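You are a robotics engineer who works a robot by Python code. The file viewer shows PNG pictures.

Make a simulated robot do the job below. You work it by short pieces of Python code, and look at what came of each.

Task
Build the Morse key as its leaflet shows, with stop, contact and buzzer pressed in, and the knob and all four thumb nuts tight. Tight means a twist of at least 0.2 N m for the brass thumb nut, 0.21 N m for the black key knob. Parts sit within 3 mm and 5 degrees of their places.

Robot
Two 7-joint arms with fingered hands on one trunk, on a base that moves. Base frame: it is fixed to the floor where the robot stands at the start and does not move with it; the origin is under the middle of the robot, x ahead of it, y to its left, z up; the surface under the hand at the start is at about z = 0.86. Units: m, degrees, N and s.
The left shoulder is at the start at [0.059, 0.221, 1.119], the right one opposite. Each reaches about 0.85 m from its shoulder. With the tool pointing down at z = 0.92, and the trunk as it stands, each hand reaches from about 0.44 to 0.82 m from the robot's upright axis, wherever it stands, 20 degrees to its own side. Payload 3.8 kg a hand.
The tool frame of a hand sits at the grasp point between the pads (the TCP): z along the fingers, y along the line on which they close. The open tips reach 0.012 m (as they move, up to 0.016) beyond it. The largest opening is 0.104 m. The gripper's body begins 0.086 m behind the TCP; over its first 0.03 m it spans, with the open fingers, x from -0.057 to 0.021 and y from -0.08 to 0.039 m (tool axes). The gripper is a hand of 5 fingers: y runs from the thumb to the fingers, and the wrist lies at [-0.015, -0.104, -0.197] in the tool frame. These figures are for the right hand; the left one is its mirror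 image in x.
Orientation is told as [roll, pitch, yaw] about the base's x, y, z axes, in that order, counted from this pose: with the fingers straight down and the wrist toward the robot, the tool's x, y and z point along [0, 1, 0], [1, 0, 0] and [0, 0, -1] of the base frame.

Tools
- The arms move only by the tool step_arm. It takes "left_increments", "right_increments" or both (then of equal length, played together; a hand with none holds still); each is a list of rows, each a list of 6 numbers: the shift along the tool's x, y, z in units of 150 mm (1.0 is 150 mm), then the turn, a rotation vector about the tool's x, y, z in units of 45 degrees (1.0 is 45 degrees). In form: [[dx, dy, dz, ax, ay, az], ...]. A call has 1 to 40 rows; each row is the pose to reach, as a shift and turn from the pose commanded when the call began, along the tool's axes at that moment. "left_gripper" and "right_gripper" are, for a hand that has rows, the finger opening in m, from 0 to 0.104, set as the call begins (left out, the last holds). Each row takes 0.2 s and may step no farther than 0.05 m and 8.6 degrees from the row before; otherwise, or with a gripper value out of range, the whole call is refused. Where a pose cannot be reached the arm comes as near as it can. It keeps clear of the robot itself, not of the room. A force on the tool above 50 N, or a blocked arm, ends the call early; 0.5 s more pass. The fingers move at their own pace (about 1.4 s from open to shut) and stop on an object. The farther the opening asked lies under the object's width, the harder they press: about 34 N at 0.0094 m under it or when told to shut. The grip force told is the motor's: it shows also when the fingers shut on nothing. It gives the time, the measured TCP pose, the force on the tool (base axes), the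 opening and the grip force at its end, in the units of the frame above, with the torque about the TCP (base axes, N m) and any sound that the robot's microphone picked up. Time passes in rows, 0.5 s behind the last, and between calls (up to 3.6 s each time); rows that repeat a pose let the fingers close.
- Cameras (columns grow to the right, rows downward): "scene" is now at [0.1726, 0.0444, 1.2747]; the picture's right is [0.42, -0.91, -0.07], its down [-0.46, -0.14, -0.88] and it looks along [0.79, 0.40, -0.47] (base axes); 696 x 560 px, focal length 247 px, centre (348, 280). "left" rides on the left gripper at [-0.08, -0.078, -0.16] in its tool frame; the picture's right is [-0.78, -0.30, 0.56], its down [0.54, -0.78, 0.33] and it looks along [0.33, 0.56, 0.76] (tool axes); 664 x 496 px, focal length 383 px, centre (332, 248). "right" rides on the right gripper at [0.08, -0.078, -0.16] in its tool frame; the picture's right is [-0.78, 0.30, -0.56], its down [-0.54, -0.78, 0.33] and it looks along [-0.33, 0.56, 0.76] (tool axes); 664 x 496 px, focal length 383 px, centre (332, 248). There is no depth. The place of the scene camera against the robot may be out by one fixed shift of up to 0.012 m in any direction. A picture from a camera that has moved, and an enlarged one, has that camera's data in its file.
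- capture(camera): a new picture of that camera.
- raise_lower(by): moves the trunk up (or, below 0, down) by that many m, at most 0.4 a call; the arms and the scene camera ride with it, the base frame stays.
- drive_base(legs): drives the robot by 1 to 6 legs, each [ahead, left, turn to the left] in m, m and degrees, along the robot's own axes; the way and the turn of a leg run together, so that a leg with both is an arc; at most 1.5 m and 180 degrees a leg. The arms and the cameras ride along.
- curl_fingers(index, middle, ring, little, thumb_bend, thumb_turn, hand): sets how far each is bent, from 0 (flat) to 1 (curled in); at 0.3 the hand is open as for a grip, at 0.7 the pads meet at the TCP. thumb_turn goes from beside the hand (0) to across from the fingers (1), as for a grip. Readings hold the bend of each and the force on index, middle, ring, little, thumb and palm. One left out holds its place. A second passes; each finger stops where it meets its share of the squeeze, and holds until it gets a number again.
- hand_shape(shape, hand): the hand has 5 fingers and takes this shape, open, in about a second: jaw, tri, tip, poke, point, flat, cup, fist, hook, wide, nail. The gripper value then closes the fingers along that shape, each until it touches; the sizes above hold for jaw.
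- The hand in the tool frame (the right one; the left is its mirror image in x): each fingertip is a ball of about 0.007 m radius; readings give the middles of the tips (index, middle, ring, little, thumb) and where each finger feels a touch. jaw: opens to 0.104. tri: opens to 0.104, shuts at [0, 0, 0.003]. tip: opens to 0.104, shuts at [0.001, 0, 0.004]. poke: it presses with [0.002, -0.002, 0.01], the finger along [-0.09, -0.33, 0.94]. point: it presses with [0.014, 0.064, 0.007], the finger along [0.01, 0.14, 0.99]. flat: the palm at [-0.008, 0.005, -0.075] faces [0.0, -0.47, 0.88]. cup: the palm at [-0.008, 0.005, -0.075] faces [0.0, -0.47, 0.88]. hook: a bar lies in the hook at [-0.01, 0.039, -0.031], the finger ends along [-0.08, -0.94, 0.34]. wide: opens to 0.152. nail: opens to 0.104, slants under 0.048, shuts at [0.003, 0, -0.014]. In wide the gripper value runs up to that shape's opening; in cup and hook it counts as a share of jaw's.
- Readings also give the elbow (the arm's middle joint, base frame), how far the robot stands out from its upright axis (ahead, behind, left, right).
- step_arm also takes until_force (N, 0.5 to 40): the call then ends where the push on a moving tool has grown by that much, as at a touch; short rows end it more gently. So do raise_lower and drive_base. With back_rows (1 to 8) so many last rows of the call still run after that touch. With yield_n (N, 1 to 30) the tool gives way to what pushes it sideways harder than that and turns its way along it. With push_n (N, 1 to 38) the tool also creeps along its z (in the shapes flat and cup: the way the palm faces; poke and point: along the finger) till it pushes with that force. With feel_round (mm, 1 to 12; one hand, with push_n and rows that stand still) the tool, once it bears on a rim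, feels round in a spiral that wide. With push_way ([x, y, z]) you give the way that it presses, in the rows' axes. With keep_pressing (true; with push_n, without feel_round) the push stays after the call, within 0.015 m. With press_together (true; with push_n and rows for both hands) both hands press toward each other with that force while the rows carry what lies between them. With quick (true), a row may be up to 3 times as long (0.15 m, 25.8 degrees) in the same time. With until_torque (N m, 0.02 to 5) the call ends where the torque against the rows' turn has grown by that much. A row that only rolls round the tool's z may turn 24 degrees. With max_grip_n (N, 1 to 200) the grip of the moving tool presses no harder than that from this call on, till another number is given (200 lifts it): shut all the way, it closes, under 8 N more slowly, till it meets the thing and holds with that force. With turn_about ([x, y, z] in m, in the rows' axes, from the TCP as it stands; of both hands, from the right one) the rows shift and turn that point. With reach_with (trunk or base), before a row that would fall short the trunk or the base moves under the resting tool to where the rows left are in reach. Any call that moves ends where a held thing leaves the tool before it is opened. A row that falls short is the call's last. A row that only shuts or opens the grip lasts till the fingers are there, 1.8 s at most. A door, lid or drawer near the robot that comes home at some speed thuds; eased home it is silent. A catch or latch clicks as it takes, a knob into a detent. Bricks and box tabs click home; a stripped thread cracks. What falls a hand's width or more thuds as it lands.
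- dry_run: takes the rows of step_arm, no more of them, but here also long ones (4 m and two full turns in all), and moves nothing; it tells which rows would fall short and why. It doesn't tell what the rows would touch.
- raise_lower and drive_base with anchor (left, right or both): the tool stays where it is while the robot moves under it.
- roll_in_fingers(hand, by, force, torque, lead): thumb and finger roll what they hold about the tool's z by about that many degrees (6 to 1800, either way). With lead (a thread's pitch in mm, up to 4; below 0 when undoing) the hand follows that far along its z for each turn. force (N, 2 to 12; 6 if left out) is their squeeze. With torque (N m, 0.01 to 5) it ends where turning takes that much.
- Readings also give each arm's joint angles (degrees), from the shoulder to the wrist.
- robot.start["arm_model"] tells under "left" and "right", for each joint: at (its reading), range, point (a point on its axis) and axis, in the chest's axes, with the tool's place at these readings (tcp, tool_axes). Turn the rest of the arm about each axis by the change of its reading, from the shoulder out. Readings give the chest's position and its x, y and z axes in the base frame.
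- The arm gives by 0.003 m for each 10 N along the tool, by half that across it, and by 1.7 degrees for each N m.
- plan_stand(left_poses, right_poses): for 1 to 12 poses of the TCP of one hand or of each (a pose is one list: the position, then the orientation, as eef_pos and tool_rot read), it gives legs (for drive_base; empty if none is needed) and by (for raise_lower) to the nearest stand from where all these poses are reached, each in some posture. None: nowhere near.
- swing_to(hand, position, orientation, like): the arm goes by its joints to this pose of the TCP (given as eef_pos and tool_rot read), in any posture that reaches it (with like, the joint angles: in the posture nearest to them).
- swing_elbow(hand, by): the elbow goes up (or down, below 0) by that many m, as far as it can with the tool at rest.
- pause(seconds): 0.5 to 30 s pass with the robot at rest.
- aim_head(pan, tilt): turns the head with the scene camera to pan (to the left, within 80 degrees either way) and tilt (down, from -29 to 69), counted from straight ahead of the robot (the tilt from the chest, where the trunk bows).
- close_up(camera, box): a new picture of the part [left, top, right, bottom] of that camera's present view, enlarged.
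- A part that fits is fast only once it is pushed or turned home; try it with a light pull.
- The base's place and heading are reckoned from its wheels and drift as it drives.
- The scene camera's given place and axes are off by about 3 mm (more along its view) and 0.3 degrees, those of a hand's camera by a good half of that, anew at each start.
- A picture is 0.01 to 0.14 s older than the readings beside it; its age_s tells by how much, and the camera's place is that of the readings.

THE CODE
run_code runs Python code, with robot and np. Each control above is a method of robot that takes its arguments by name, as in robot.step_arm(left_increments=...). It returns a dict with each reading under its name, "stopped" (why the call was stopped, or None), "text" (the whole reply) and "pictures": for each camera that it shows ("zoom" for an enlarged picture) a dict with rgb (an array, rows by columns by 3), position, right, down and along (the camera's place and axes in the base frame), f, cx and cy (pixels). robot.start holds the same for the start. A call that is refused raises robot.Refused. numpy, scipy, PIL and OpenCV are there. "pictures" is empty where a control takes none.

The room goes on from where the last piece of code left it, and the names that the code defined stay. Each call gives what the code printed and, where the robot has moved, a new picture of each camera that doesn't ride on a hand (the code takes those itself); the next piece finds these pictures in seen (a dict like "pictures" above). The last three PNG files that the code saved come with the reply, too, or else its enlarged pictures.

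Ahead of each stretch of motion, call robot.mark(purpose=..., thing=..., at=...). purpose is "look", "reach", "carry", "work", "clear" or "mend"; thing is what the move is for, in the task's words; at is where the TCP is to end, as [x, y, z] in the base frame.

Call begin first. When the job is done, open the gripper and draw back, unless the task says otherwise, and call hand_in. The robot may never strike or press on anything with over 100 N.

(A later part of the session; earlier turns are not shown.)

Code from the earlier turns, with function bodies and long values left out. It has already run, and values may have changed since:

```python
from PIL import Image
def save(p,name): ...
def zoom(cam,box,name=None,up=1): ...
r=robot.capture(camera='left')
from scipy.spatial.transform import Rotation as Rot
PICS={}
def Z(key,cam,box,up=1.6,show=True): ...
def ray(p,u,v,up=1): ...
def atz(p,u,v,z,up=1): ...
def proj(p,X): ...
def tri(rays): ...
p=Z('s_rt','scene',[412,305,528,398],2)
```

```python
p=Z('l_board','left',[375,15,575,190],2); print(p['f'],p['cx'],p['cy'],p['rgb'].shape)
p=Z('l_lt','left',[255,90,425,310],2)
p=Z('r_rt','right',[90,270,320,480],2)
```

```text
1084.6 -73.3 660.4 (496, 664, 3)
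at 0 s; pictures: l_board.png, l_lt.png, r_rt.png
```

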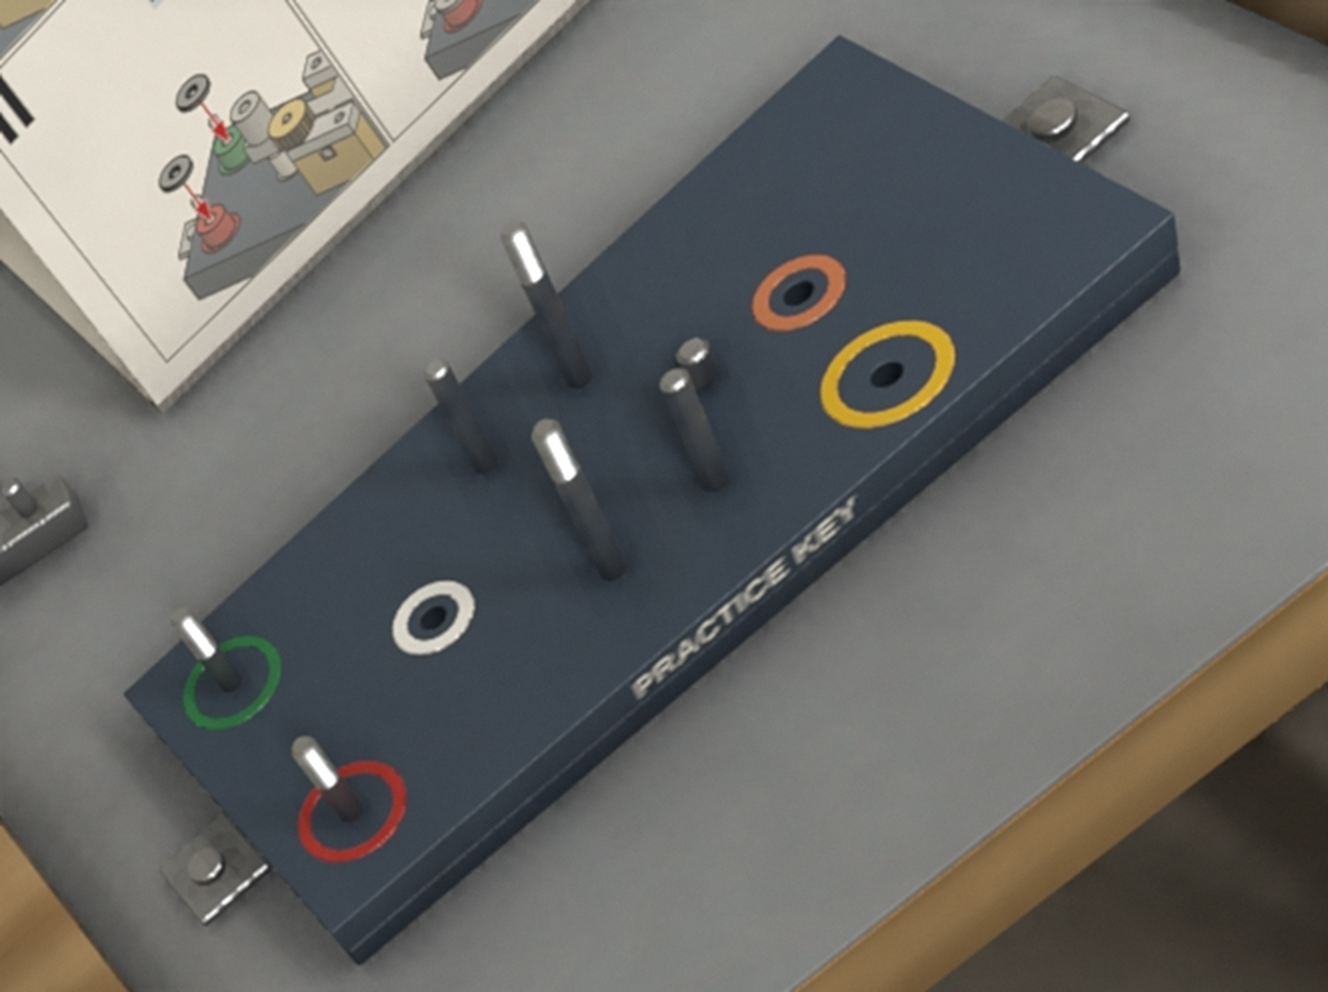

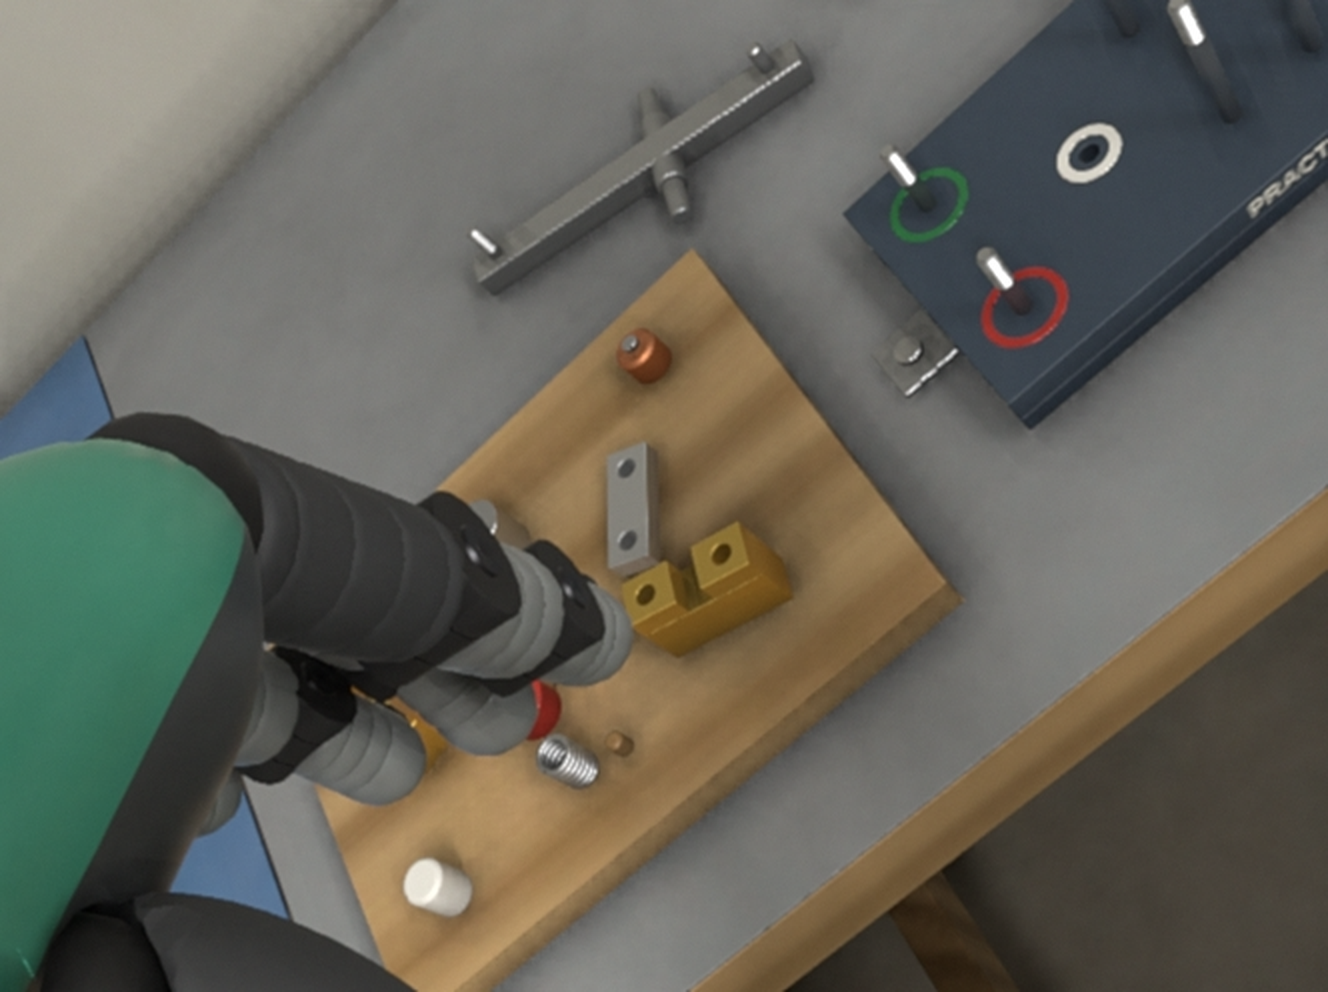

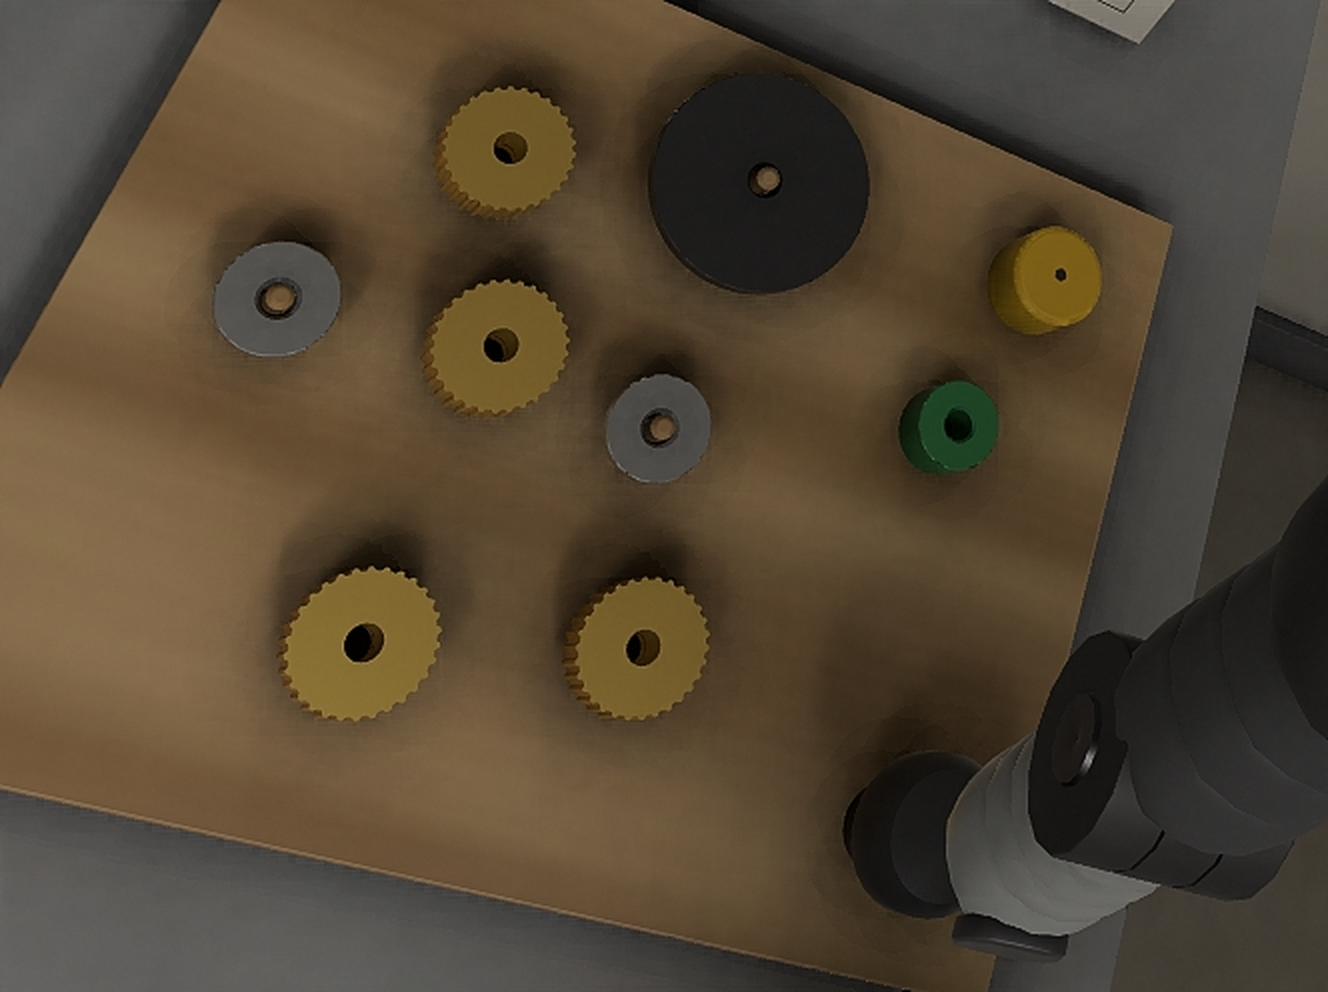

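```python
OBS={
 'white':{'s_board':(473,505),'l_board':(433,618)},
 'copper':{'s_board':(957,578),'l_board':(799,293)},
 'yellow':{'s_board':(892,696),'l_board':(888,374)},
 'green':{'s_board':(339,393),'l_board':(232,682)},
 'red':{'s_board':(220,564),'l_board':(352,811)},
 'cFL':{'s_board':(71,626),'l_board':(351,950)},
 'cFR':{'s_board':(1168,815),'l_board':(1172,214)},
 'cBL':{'s_board':(297,320),'l_board':(124,693)},
 'cBR':{'s_board':(1262,449),'l_board':(839,36)},
 'cFRb':{'s_board':(1169,884),'l_board':(1180,271)},
 'cFLb':{'s_board':(87,690),'l_board':(360,965)},
 'tFL':{'s_board':(556,404),'l_board':(545,429)},
 'tFR':{'s_board':(702,490),'l_board':(674,379)},
 'tBL':{'s_board':(653,317),'l_board':(437,369)},
 'tBR':{'s_board':(776,271),'l_board':(514,230)},
 'tpeg':{'s_board':(829,520),'l_board':(693,350)},
 'tgreen':{'s_board':(319,286),'l_board':(182,615)},
 'tred':{'s_board':(199,450),'l_board':(304,746)},
 'contact':{'s_lt':(1144,269),'l_lt':(630,342)},
 'stop':{'s_lt':(254,486),'l_lt':(424,880)},
 'spring':{'s_lt':(492,511),'l_lt':(552,753)},
 'blk1a':{'s_lt':(737,461),'l_lt':(645,594)},
 'blk1b':{'s_lt':(822,501),'l_lt':(720,553)},
 'cap1a':{'s_lt':(863,426),'l_lt':(627,540)},
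 'cap1b':{'s_lt':(972,369),'l_lt':(625,467)},
 'ltFR':{'s_lt':(925,772),'l_lt':(945,579)},
 'ltBR':{'s_lt':(1340,271),'l_lt':(693,250)},
 'ltFRb':{'s_lt':(942,825),'l_lt':(963,600)},
 'levT':{'s_lt':(1262,48),'l_lt':(476,233)},
 'levP':{'s_board':(490,112),'l_lt':(756,50)},
 'levax':{'s_board':(263,183),'l_lt':(679,210)},
 'nutA':{'s_rt':(327,269),'r_rt':(510,148)},
 'nutB':{'s_rt':(411,413),'r_rt':(500,345)},
 'nutC':{'s_rt':(412,648),'r_rt':(363,643)},
 'nutD':{'s_rt':(738,648),'r_rt':(643,647)},
 'wash1':{'s_rt':(171,411),'r_rt':(277,298)},
 'wash2':{'s_rt':(634,479),'r_rt':(659,428)},
 'disc':{'s_rt':(621,267),'r_rt':(765,180)},
 'buzz':{'s_rt':(1063,291),'r_rt':(1061,274)},
 'gcol':{'s_rt':(1024,448),'r_rt':(958,426)},
 'rtBR':{'s_rt':(1218,283),'r_rt':(1172,225)},
}
P0={}
for k,o in OBS.items():
    X,e=tri([ray(PICS[c],*uv,2) for c,uv in o.items()]); P0[k]=X
    print(k,X,np.round(np.array(e)*1000,1))
```

```text
white [0.5761 0.3257 0.887 ] [0.5 0.5]
copper [0.5912 0.2245 0.8848] [0.4 0.4]
yellow [0.5564 0.224  0.8846] [0.6 0.6]
green [0.5974 0.3714 0.8888] [0.2 0.2]
red [0.541  0.3645 0.8886] [0.8 0.8]
cFL [0.5109 0.3807 0.8893] [1.7 1.7]
cFR [0.5482 0.1672 0.8822] [0.9 0.9]
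cBL [0.6173 0.395  0.8889] [0. 0.]
cBR [0.6509 0.1802 0.8832] [0.2 0.2]
cFRb [0.5481 0.1671 0.8654] [1. 1.]
cFLb [0.5154 0.3823 0.8718] [1.1 1.1]
tFL [0.5559 0.2898 0.9361] [0. 0.]
tFR [0.5601 0.2625 0.9199] [0.2 0.2]
tBL [0.6063 0.2959 0.9205] [0. 0.]
tBR [0.6101 0.2687 0.9353] [0.1 0.1]
tpeg [0.5875 0.2499 0.8948] [0.1 0.1]
tgreen [0.5966 0.3712 0.9177] [0.2 0.2]
tred [0.5412 0.3644 0.917 ] [0.4 0.4]
contact [0.6161 0.4734 0.9031] [0.1 0.1]
stop [0.4779 0.6025 0.9089] [1.1 1.1]
spring [0.4921 0.5481 0.906 ] [1.2 1.2]
blk1a [0.5138 0.497  0.9159] [0.8 0.8]
blk1b [0.5107 0.471  0.9148] [1. 1.]
cap1a [0.5521 0.5033 0.8964] [0.7 0.7]
cap1b [0.5781 0.4944 0.8962] [0.6 0.6]
ltFR [0.4774 0.4225 0.8871] [1.7 1.7]
ltBR [0.6504 0.4446 0.8866] [0.4 0.4]
ltFRb [0.4783 0.4235 0.8719] [1.5 1.5]
levT [0.7147 0.5108 0.9016] [1.6 1.6]
levP [0.7018 0.3917 0.8941] [0.8 0.8]
levax [0.6765 0.4441 0.8798] [0.7 0.7]
nutA [0.6641 0.0635 0.8895] [2.7 2.7]
nutB [0.6285 0.0448 0.8888] [2.5 2.5]
nutC [0.5711 0.0389 0.8877] [2.5 2.5]
nutD [ 0.5894 -0.0096  0.8881] [2.2 2.2]
wash1 [0.6191 0.0853 0.8844] [2.6 2.6]
wash2 [0.6285 0.0072 0.8852] [2.3 2.3]
disc [0.6852 0.0123 0.8881] [2.3 2.3]
buzz [ 0.699  -0.0616  0.8923] [2. 2.]
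gcol [ 0.6571 -0.054   0.8875] [1.9 1.9]
rtBR [ 0.7324 -0.0922  0.8767] [1.6 1.6]
at 0 s; pictures: none, as the robot has not moved
```

```python
S0=robot.start['pictures']['scene']
for n,uv in {'tabFL':(174,345),'tabFR':(575,434),'blue0':(0,483),'blueback':(275,262),'leafBL':(341,302),'leafBR':(499,319)}.items():
    print(n,atz(S0,*uv,0.868))
Rc=robot.capture(camera='right')['pictures']['right']; Lc=robot.capture(camera='left')['pictures']['left']
print('leaf TR',tri([ray(S0,506,203),ray(Rc,470,75)]))
print('leaf BR',tri([ray(S0,499,317),ray(Rc,308,279)]))
print('leaf BL',tri([ray(S0,341,301),ray(Lc,386,84)]))
print(robot.start['text'][:200])
import inspect
print([a for a in dir(robot) if not a.startswith('_')])
```

```text
tabFL [0.4032 0.6672 0.868 ]
tabFR [ 0.5025 -0.1504  0.868 ]
blue0 [0.1059 0.6253 0.868 ]
blueback [0.9008 0.7541 0.868 ]
leafBL [0.7143 0.3495 0.868 ]
leafBR [ 0.7717 -0.0652  0.868 ]
leaf TR (array([ 0.9263, -0.0447,  1.123 ]), [np.float64(0.00471788936538154), np.float64(0.004717889365380973)])
leaf BR (array([ 0.7779, -0.0679,  0.8714]), [np.float64(0.0031337900700849643), np.float64(0.0031337900700848537)])
leaf BL (array([0.7118, 0.3468, 0.8759]), [np.float64(0.001967375883641368), np.float64(0.0019673758836412855)])
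t: 0.0
left_eef_pos: [0.2844, 0.4318, 1.135]
left_tool_rot: [0.0, 0.0, 0.0]
left_wrist_force: [0.1, 0.0, -0.5]
left_torque: [0.01, 0.0, 0.02]
left_width: 0.1036
left_gripper_force: 0.0
left_shape: jaw
['Refused', 'start']
at 0 s; pictures: none, as the robot has not moved
```

```python
from scipy.optimize import least_squares
AM=robot.start['arm_model']
R0=np.array([[0,1,0],[1,0,0],[0,0,-1.]]).T
def Rtool(rpy): return Rot.from_euler('xyz',rpy,degrees=True).as_matrix()@R0
def rpy_of(R): return Rot.from_matrix(R@R0.T).as_euler('xyz',degrees=True)
def fk(h,q):
    m=AM[h]; R=np.eye(3); t=np.zeros(3); pts=[]
    for i in range(7):
        a=np.array(m['axis'][i]); a=a/np.linalg.norm(a); p=np.array(m['point'][i])
        pts.append(R@p+t)
        Ri=Rot.from_rotvec(a*np.radians(q[i]-m['at'][i])).as_matrix()
        t=R@(p-Ri@p)+t; R=R@Ri
    return R@np.array(m['tcp'])+t, R@np.array(m['tool_axes']).T, np.array(pts)
CP=np.array(robot.start['chest position']); CA=np.array(robot.start['chest axes']).T
for h in ('left','right'):
    p,R,pts=fk(h,AM[h]['at']); print(h,CP+CA@p,rpy_of(CA@R), CP+CA@pts[3], CP+CA@pts[5])
def ik(h,pos,R,q0,cp=None,ca=None,w=0.0005):
    cp=CP if cp is None else cp; ca=CA if ca is None else ca
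    pc=ca.T@(np.array(pos)-cp); Rc_=ca.T@R; rg=np.array(AM[h]['range']); mid=rg.mean(1); hw=(rg[:,1]-rg[:,0])/2
    def f(q):
        p,Rq,_=fk(h,q)
        return np.r_[(p-pc)*100,Rot.from_matrix(Rq@Rc_.T).as_rotvec()*20,0.02*((q-mid)/hw)**3]
    s=least_squares(f,np.clip(q0,rg[:,0]+1,rg[:,1]-1),bounds=(rg[:,0],rg[:,1]),max_nfev=60)
    e=np.linalg.norm(s.fun[:6]); marg=np.min(np.minimum(s.x-rg[:,0],rg[:,1]-s.x))
    return s.x,e,marg
q0=np.array(AM['left']['at'])
for x in (0.45,0.5,0.55,0.6):
  for y in (-0.07,0.1,0.3):
    row=[]
    for yaw in (-120,-90,-60,-30,0,30,60,90):
        q,e,m=ik('left',[x,y,0.91],Rtool([0,0,yaw]),np.array([30,30,40,70,60,-60,0.]))
        row.append('%4.0f'%m if e<0.05 else '   -')
    print(x,y,' '.join(row))
```

```text
left [0.2826 0.4304 1.136 ] [ 0.0127 -0.0056 -0.0214] [0.027  0.503  1.0463] [0.1781 0.4454 1.3332]
right [0.6191 0.0122 1.1218] [0.0072 0.0292 0.0137] [ 0.3428 -0.25    1.1857] [ 0.5148 -0.0029  1.3191]
0.45 -0.07   30   32   29   22    3    -    5    6
0.45 0.1   24   34   22   13   12    8    9    6
0.45 0.3   10   23   32   19   11   10    6    0
0.5 -0.07   26   32   33   26    9    -    -    -
0.5 0.1   24   31   32   24   22    4    9    6
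0.5 0.3    7   20   26   30   21   13    3    0
0.55 -0.07   25   33   36   32   18    1    -    -
0.55 0.1   19   27   25   31   21   10    0    -
0.55 0.3    4   19   28   30   27   14    5    1
0.6 -0.07    -   26   31   32   27    9    2    -
0.6 0.1   16   23   27   29   22    9    0    4
0.6 0.3    -   17   27   32   26   15    8    4
at 0 s; pictures: none, as the robot has not moved
```

```python
def chest_for(bx,by,bh,dz,pitch=None):
    Rb=Rot.from_euler('z',bh,degrees=True).as_matrix()
    ca=CA if pitch is None else Rot.from_euler('y',pitch,degrees=True).as_matrix()
    return np.array([bx,by,0])+Rb@(CP+[0,0,dz]),Rb@ca
for (bx,by,bh) in [(0.06,0.2,8.5),(0.1,0.21,8.5),(0.06,0.24,8.5)]:
  for dz in (0,0.1,0.2):
    cp,ca=chest_for(bx,by,bh,dz)
    q=np.array([30,30,40,70,60,-60,0.]); out=[]
    q,e,m=ik('left',[0.708,0.45,0.875],Rtool([0,0,-6]),q,cp,ca); out.append('pick %.2f %.0f'%(e,m))
    for yaw in (-6,-40,-80,-120,-140,-155,-171.5):
        q,e,m=ik('left',[0.583,0.27,0.92],Rtool([0,0,yaw]),q,cp,ca); out.append('%.0f:%.2f/%.0f'%(yaw,e,m))
    print(bx,by,dz,' '.join(out),np.round(q))
for poses in ([[0.708,0.45,0.875,0,0,-6],[0.583,0.27,0.92,0,0,-171.5]],):
    print(robot.plan_stand(left_poses=poses)['text'])
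```

```text
0.06 0.2 0 pick 0.00 38 -6:0.00/27 -40:0.00/41 -80:0.00/44 -120:0.00/23 -140:0.00/12 -155:0.00/3 -172:0.13/0 [ 108.  -17. -143.   18.  164. -115. -149.]
0.06 0.2 0.1 pick 0.00 46 -6:0.00/36 -40:0.00/44 -80:0.00/51 -120:0.00/29 -140:0.00/17 -155:0.00/7 -172:0.61/3 [  90.  -17.  -94.   11.  107. -112. -150.]
0.06 0.2 0.2 pick 0.00 33 -6:0.00/36 -40:0.00/45 -80:0.00/45 -120:0.00/28 -140:0.45/9 -155:1.45/9 -172:2.17/7 [  80.  -16.  -86.   11.   93. -102. -153.]
0.1 0.21 0 pick 0.00 35 -6:0.00/25 -40:0.00/32 -80:0.00/46 -120:0.00/27 -140:0.00/17 -155:0.00/10 -172:0.00/4 [ 102.    1.  -96.   50.  124. -111. -127.]
0.1 0.21 0.1 pick 0.00 47 -6:0.00/28 -40:0.00/35 -80:0.00/51 -120:0.00/32 -140:0.00/22 -155:0.00/15 -172:0.00/9 [  91.   -1.  -95.   45.  114. -106. -132.]
0.1 0.21 0.2 pick 0.00 36 -6:0.00/36 -40:0.00/44 -80:0.00/49 -120:0.00/36 -140:0.00/25 -155:0.00/18 -172:0.00/10 [  78.  -13.  -87.   19.   95. -104. -146.]
0.06 0.24 0 pick 0.00 39 -6:0.00/24 -40:0.00/43 -80:0.00/45 -120:0.00/25 -140:0.00/12 -155:0.00/1 -172:0.84/0 [ 106.  -22. -142.   13.  164. -115. -146.]
0.06 0.24 0.1 pick 0.00 40 -6:0.00/35 -40:0.00/47 -80:0.00/46 -120:0.00/30 -140:0.00/17 -155:0.48/5 -172:1.36/3 [  90.  -20.  -93.   11.  108. -110. -146.]
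0.06 0.24 0.2 pick 0.00 31 -6:0.00/34 -40:0.00/42 -80:0.00/40 -120:0.00/22 -140:0.96/8 -155:2.05/6 -172:2.88/4 [  80.  -19.  -85.   11.   93. -100. -149.]
legs: [[0.15, 0.0, 0.0]]
by: 0.0
at 0 s; pictures: scene
```

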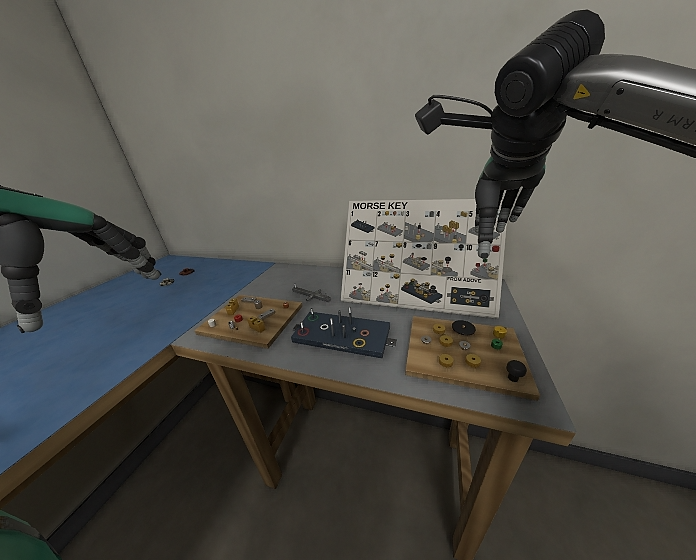

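```python
Lposes={'stop':(0.478,0.6025,0.895),'contact':(0.616,0.473,0.893),'blk2':(0.59,0.6,0.9),'cap2':(0.64,0.58,0.888),'b_cont':(0.591,0.2245,0.895),'b_red':(0.541,0.3645,0.895)}
Rposes={'buzz':(0.699,-0.0616,0.892),'knob':(0.57,-0.075,0.91),'nutC':(0.571,0.039,0.889),'b_red':(0.541,0.3645,0.905),'b_green':(0.597,0.371,0.9),'b_knob':(0.594,0.207,0.95),'b_nut':(0.556,0.29,0.93)}
for (bx,by,bh,dz) in [(0.11,0.21,8.5,0.08),(0.11,0.21,8.5,0.0)]:
    cp,ca=chest_for(bx,by,bh,dz); print(bx,by,dz)
    for h,PP,sg in (('left',Lposes,-1),('right',Rposes,1)):
        for k,pos in PP.items():
            row=[]
            for yaw in (-20,0,30,60,90,120):
                q,e,m=ik(h,pos,Rtool([0,0,bh+sg*yaw]),np.array([40,30,40,70,60,-60,0.])*(1 if h=='left' else np.array([1,1,-1,1,-1,-1,-1])),cp,ca)
                row.append('%4.0f'%m if e<0.05 else '   -')
            print(h,k.ljust(8),' '.join(row))
p=Z('r_full','right',[0,0,664,496],2,False); p=Z('l_full','left',[0,0,664,496],2,False); p=Z('s_full','scene',[0,0,696,560],2,False)
p=Z('r_tab','right',[0,200,150,340],2,False)
p=Z('s_lever','scene',[255,250,371,343],2,False)
p=Z('l_lever','left',[280,75,391,158],2,False)
```

```text
0.11 0.21 0.08
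left stop        9   12   21   33   30   17
left contact    20   29   35   39   29   17
left blk2       29   32   41   34   22    9
left cap2       30   36   39   34   24   12
left b_cont      6   14   30   41   45   37
left b_red      13   16   17   25   33   26
right buzz       36   38    8   51   28   13
right knob        8   11   20   32   33   15
right nutC        9    9   15   24   38   27
right b_red       2   12   34   38   17   38
right b_green     9   19   42   45   29   31
right b_knob      4   13   21    1   37   36
right b_nut       3    9   24   30   24   46
0.11 0.21 0.0
left stop        6    8   18   30   26   12
left contact    10   24   30   29   26   14
left blk2       21   29   27   25   16    8
left cap2       20   28   30   27   19    6
left b_cont      0   13   31   38   38   34
left b_red       2   12   14   22   32   26
right buzz       32   31    5   45   24   10
right knob        5    8   16   30   27   14
right nutC        4    4   11   19   34   21
right b_red       -    2   31   36   18   40
right b_green     0   10   37   22   30   32
right b_knob     12   16   21    0   33   32
right b_nut       -    2   22    0   22   39
at 0 s; pictures: 027_zoom.png, 028_zoom.png, 029_zoom.png
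```

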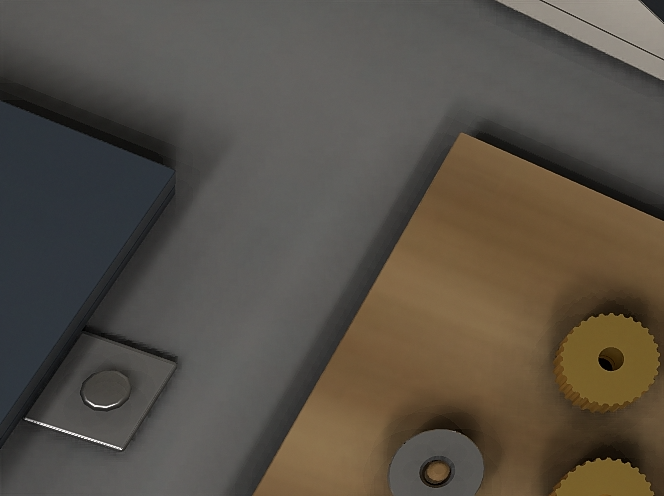

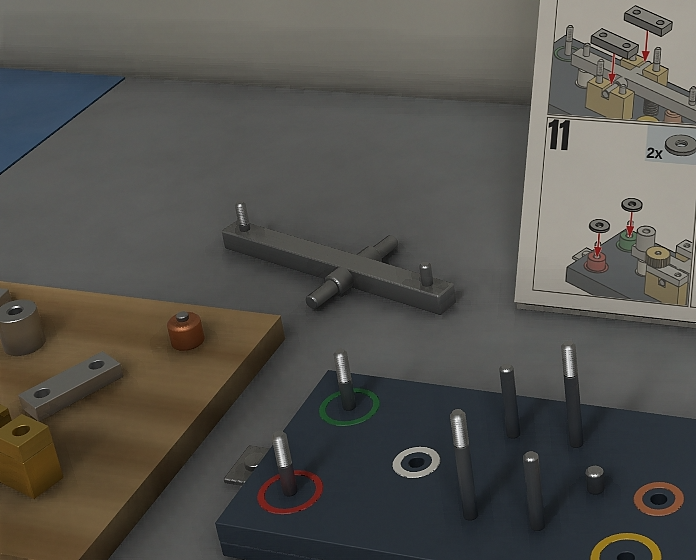

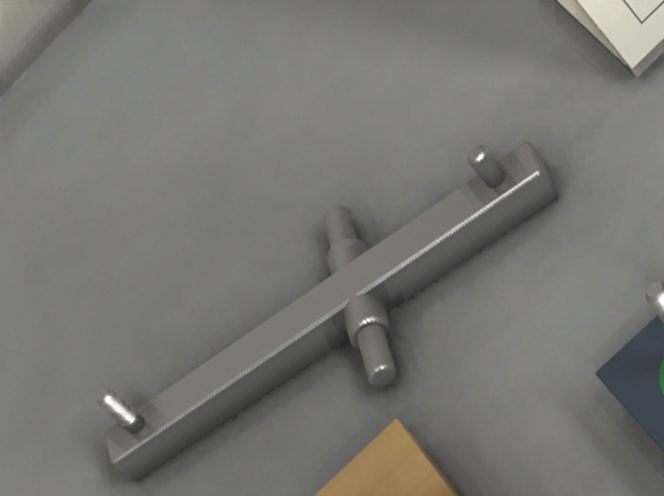

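```python
robot.mark(purpose="reach",thing="stand before the Morse key base",at=[0.73,0.315,1.2])
r=robot.raise_lower(by=0.08); print(r['stopped'])
r=robot.drive_base(legs=[[0.125,0.201,8.5]]); print(r['stopped'])
r=robot.aim_head(pan=0,tilt=26); print(r['text'])
ST=r
```

```text
None
None
t: 5.2
left_eef_pos: [0.3295, 0.6826, 1.2162]
left_tool_rot: [-0.1, 0.1, 8.7]
left_wrist_force: [-0.1, 0.3, 0.2]
left_torque: [0.01, 0.02, -0.03]
left_width: 0.1036
left_gripper_force: 0.1
left_shape: jaw
left_bend: [0.3, 0.3, 0.3, 0.3, 0.3, 0.97]
left_finger forces: [0.0, 0.0, 0.0, 0.1, 0.0, 0.1]
left_fingertips: [[-0.0062, 0.0585, 0.0031], [0.0109, 0.0591, 0.0036], [0.0279, 0.0601, 0.0001], [0.0427, 0.0572, -0.0179], [0.0, -0.0592, 0.002]]
left_joint angles: [-5.8, 69.0, 70.4, 125.1, 90.2, -115.1, 16.9]
left_elbow: [0.0653, 0.7125, 1.1278]
right_eef_pos: [0.7241, 0.3185, 1.201]
right_tool_rot: [0.0, -0.2, 8.6]
right_wrist_force: [0.5, 0.6, 0.8]
right_torque: [-0.01, -0.01, -0.01]
right_width: 0.1036
right_gripper_force: 0.0
right_shape: jaw
right_bend: [0.3, 0.3, 0.3, 0.3, 0.3, 0.97]
right_finger forces: [0.0, 0.0, 0.1, 0.0, 0.0, 0.1]
right_fingertips: [[0.0057, 0.0576, 0.0033], [-0.0105, 0.059, 0.0045], [-0.0277, 0.059, -0.0003], [-0.0432, 0.0576, -0.0188], [0.0003, -0.0595, 0.0023]]
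right_joint angles: [112.9, 9.7, -83.7, 61.8, -107.9, 83.8, -128.0]
right_elbow: [0.454, 0.0201, 1.2988]
trunk travel left (down, up): [-0.28, 0.176]
robot x, y, heading: [0.1141, 0.2141, 8.7]
stands out: [0.696, 0.392, 0.567, 0.346]
chest position: [0.1075, 0.2115, 1.2083]
chest axes: [[0.9853, 0.1495, -0.083], [-0.15, 0.9887, 0.0], [0.0821, 0.0125, 0.9965]]
head pan, tilt: [0.0, 26.0]
at 5 s; pictures: scene
```

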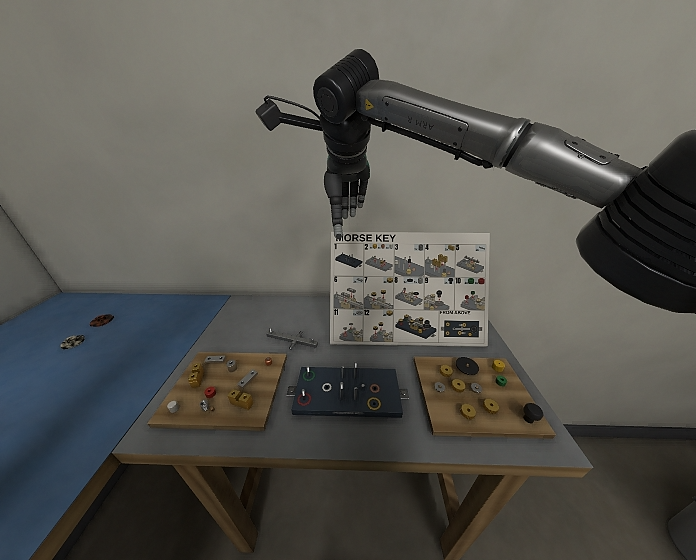

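```python
p=Z('s2_board','scene',[290,345,406,438],2); print({k:v for k,v in p.items() if k!='rgb'})
p=Z('s2_lt','scene',[162,338,278,431],2)
p=Z('s2_rt','scene',[430,345,546,438],2)
```

```text
{'position': array([0.251 , 0.234 , 1.3578]), 'right': array([ 0.15  , -0.9887,  0.0001]), 'down': array([-0.5055, -0.0767, -0.8594]), 'along': array([ 0.8497,  0.1289, -0.5113]), 'f': 1481.2, 'cx': 348.0, 'cy': -389.0, 'age_s': 0.027, 'up': 2}
at 5 s; pictures: s2_board.png, s2_lt.png, s2_rt.png
```

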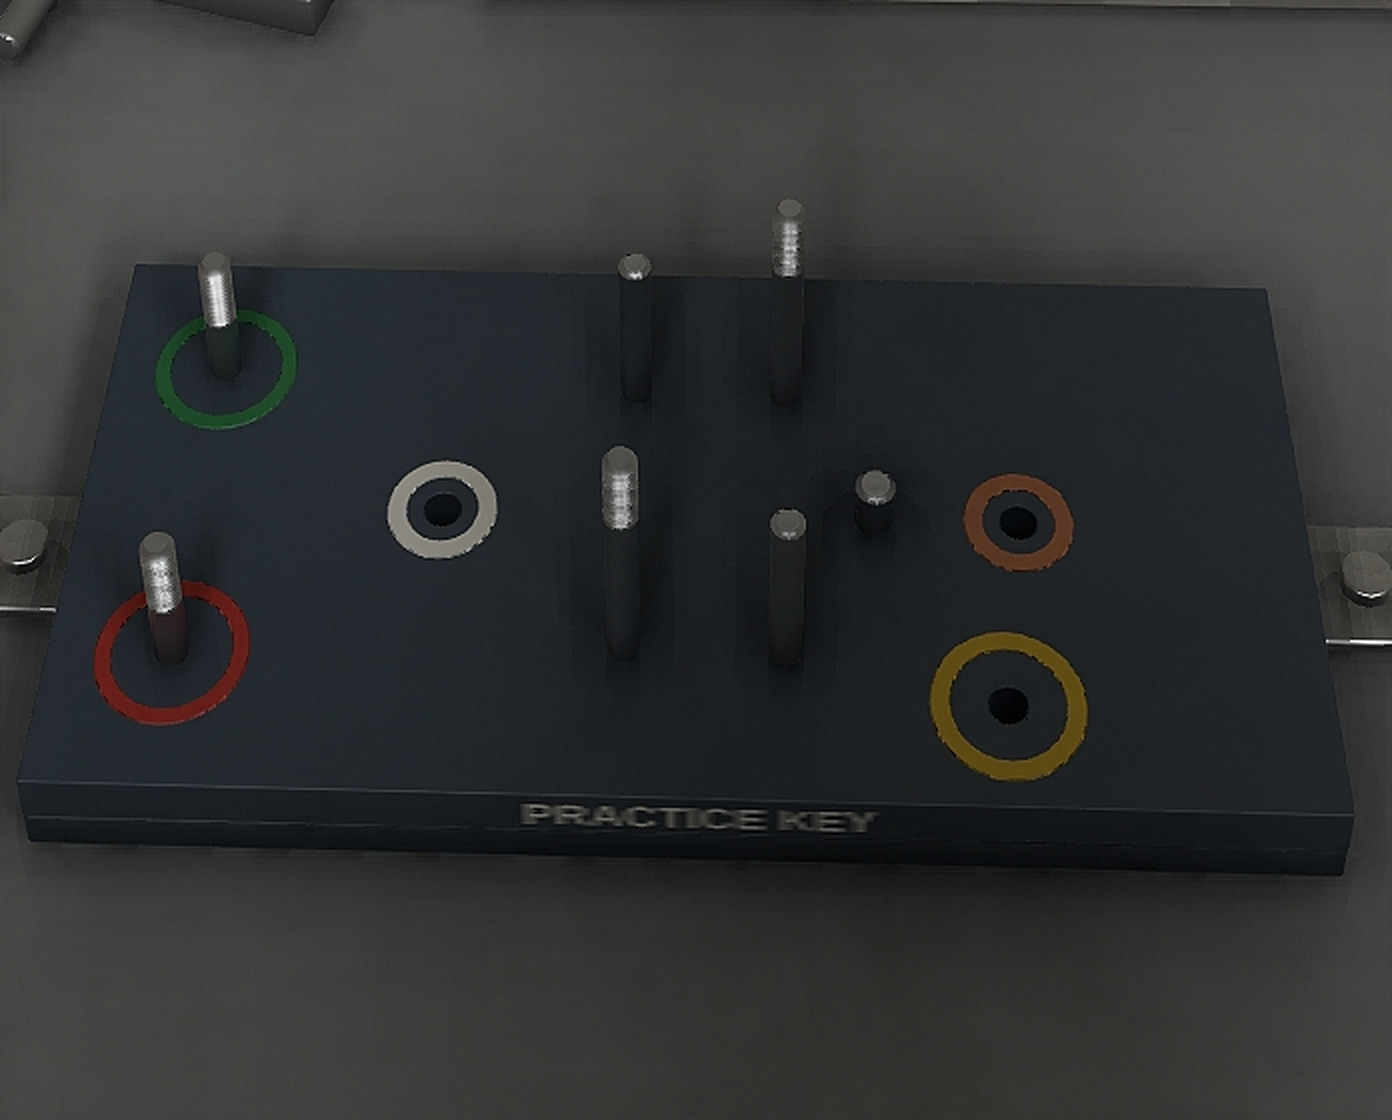

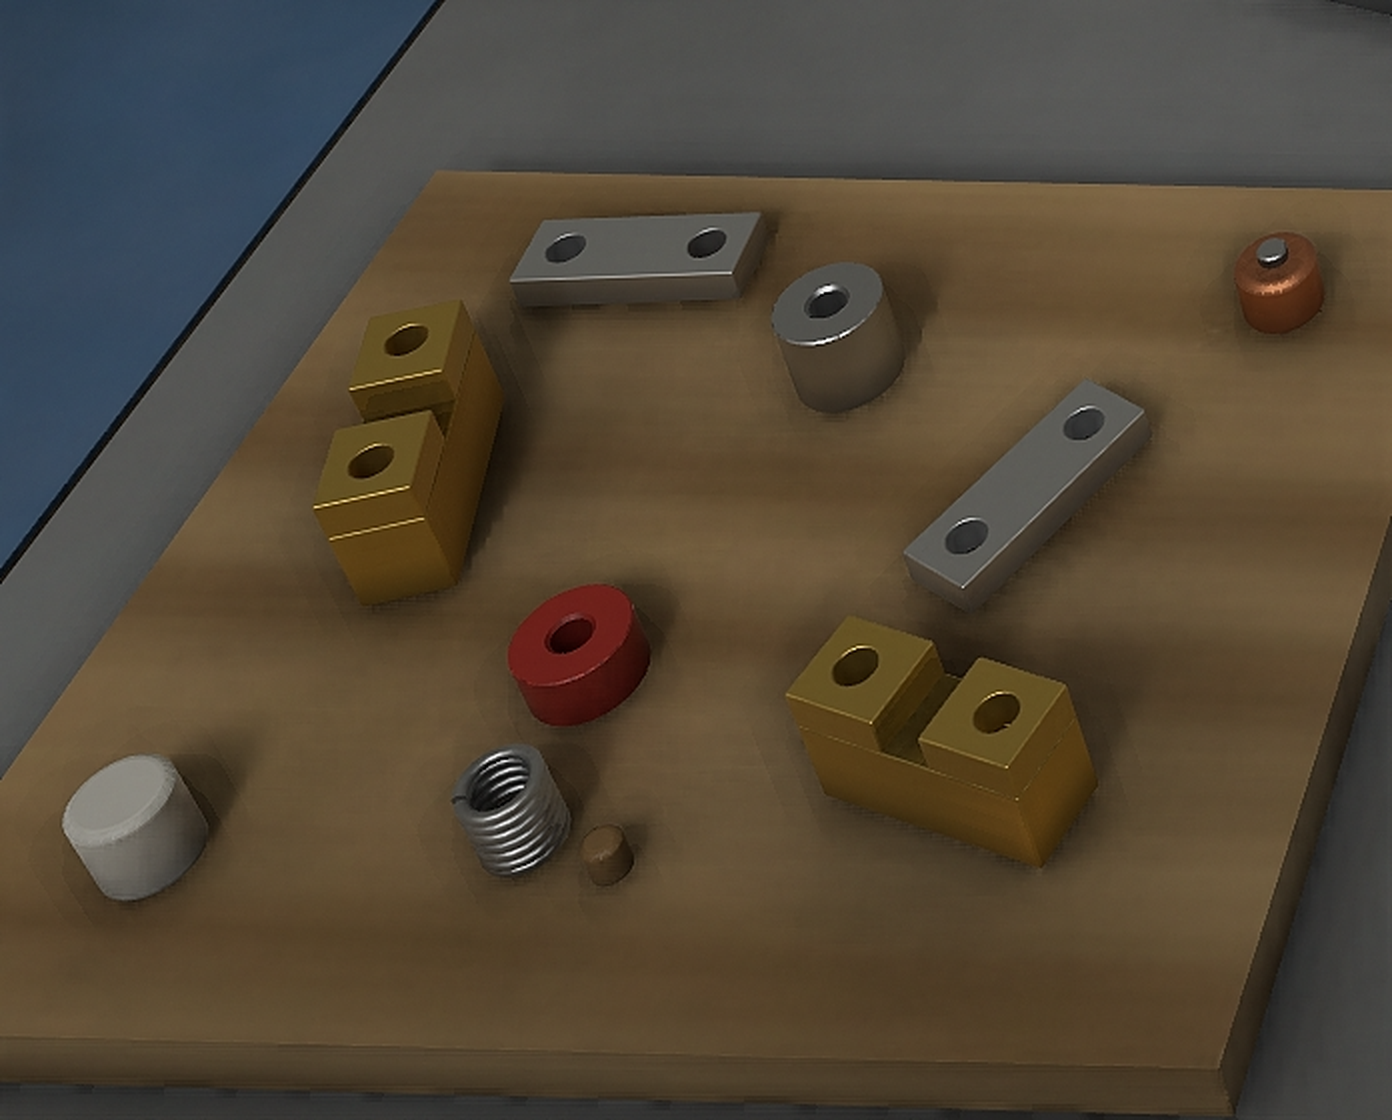

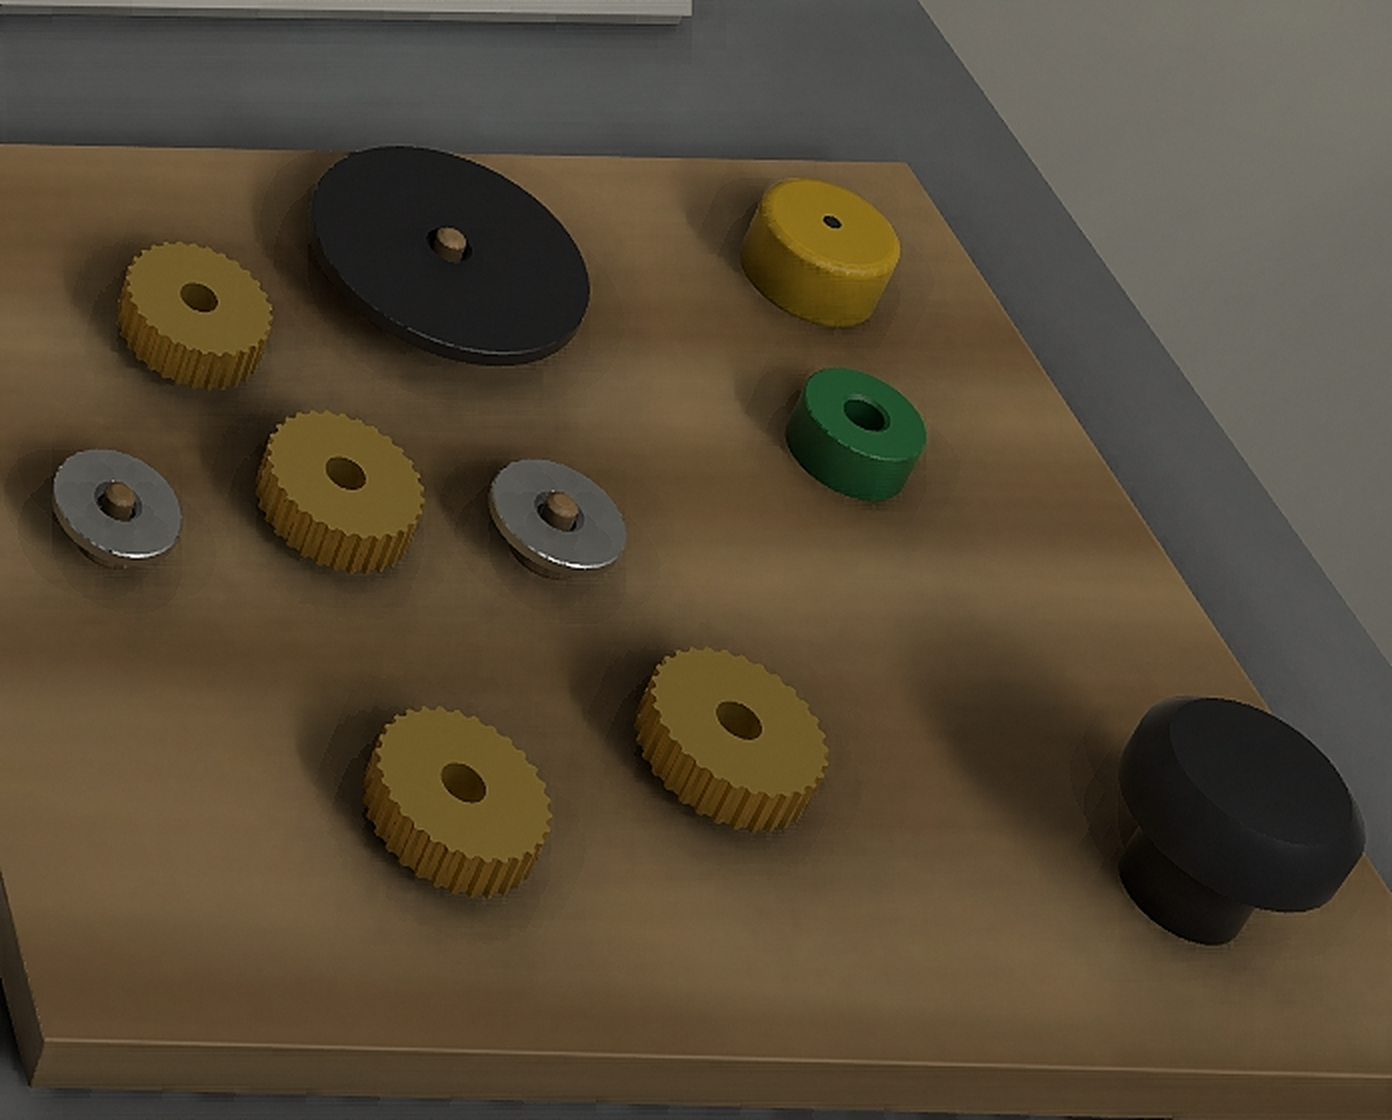

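```python
p=Z('s2_lever','scene',[235,295,351,388],2)
p=Z('l2_full','left',[0,0,664,496],1)
p=Z('r2_full','right',[0,0,664,496],1)
```

```text
at 5 s; pictures: s2_lever.png, l2_full.png, r2_full.png
```

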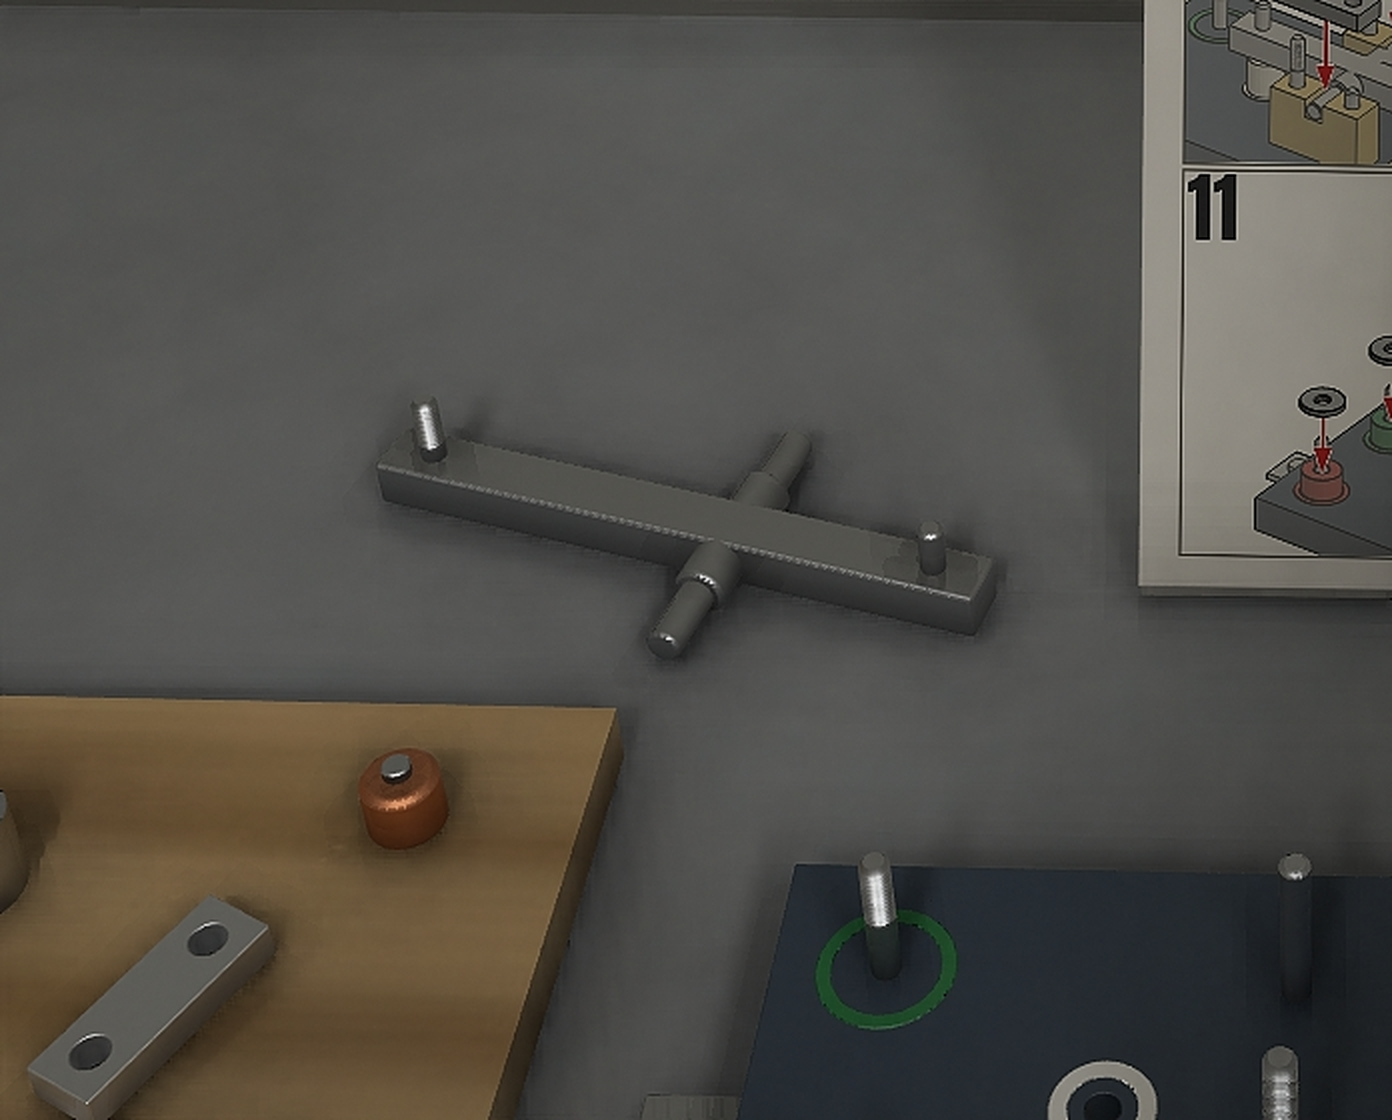

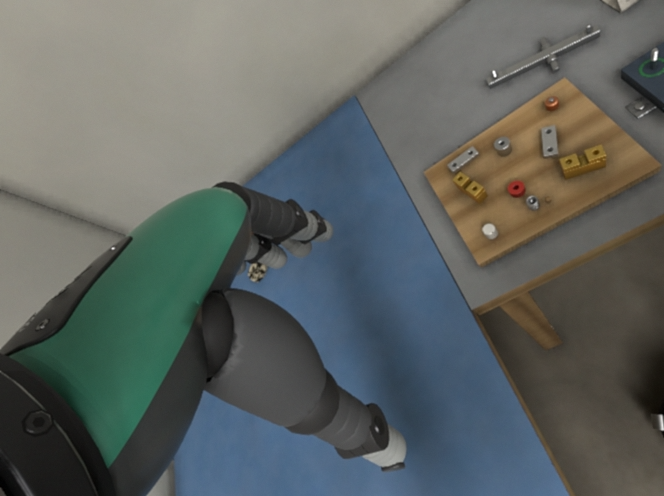

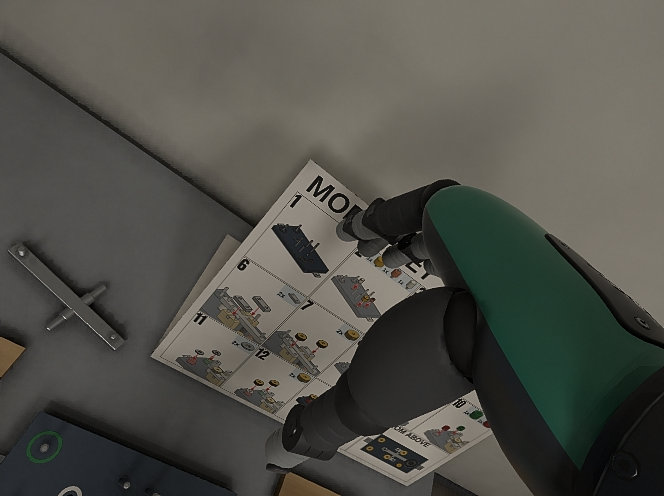

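```python
p=Z('l2_lt','left',[440,90,620,250],2)
p=Z('r2_lever','right',[0,230,170,360],2)
p=Z('r2_board','right',[0,380,166,496],2)
p=Z('l2_lever','left',[475,0,664,130],2,False)
```

```text
at 5 s; pictures: l2_lt.png, r2_lever.png, r2_board.png
```

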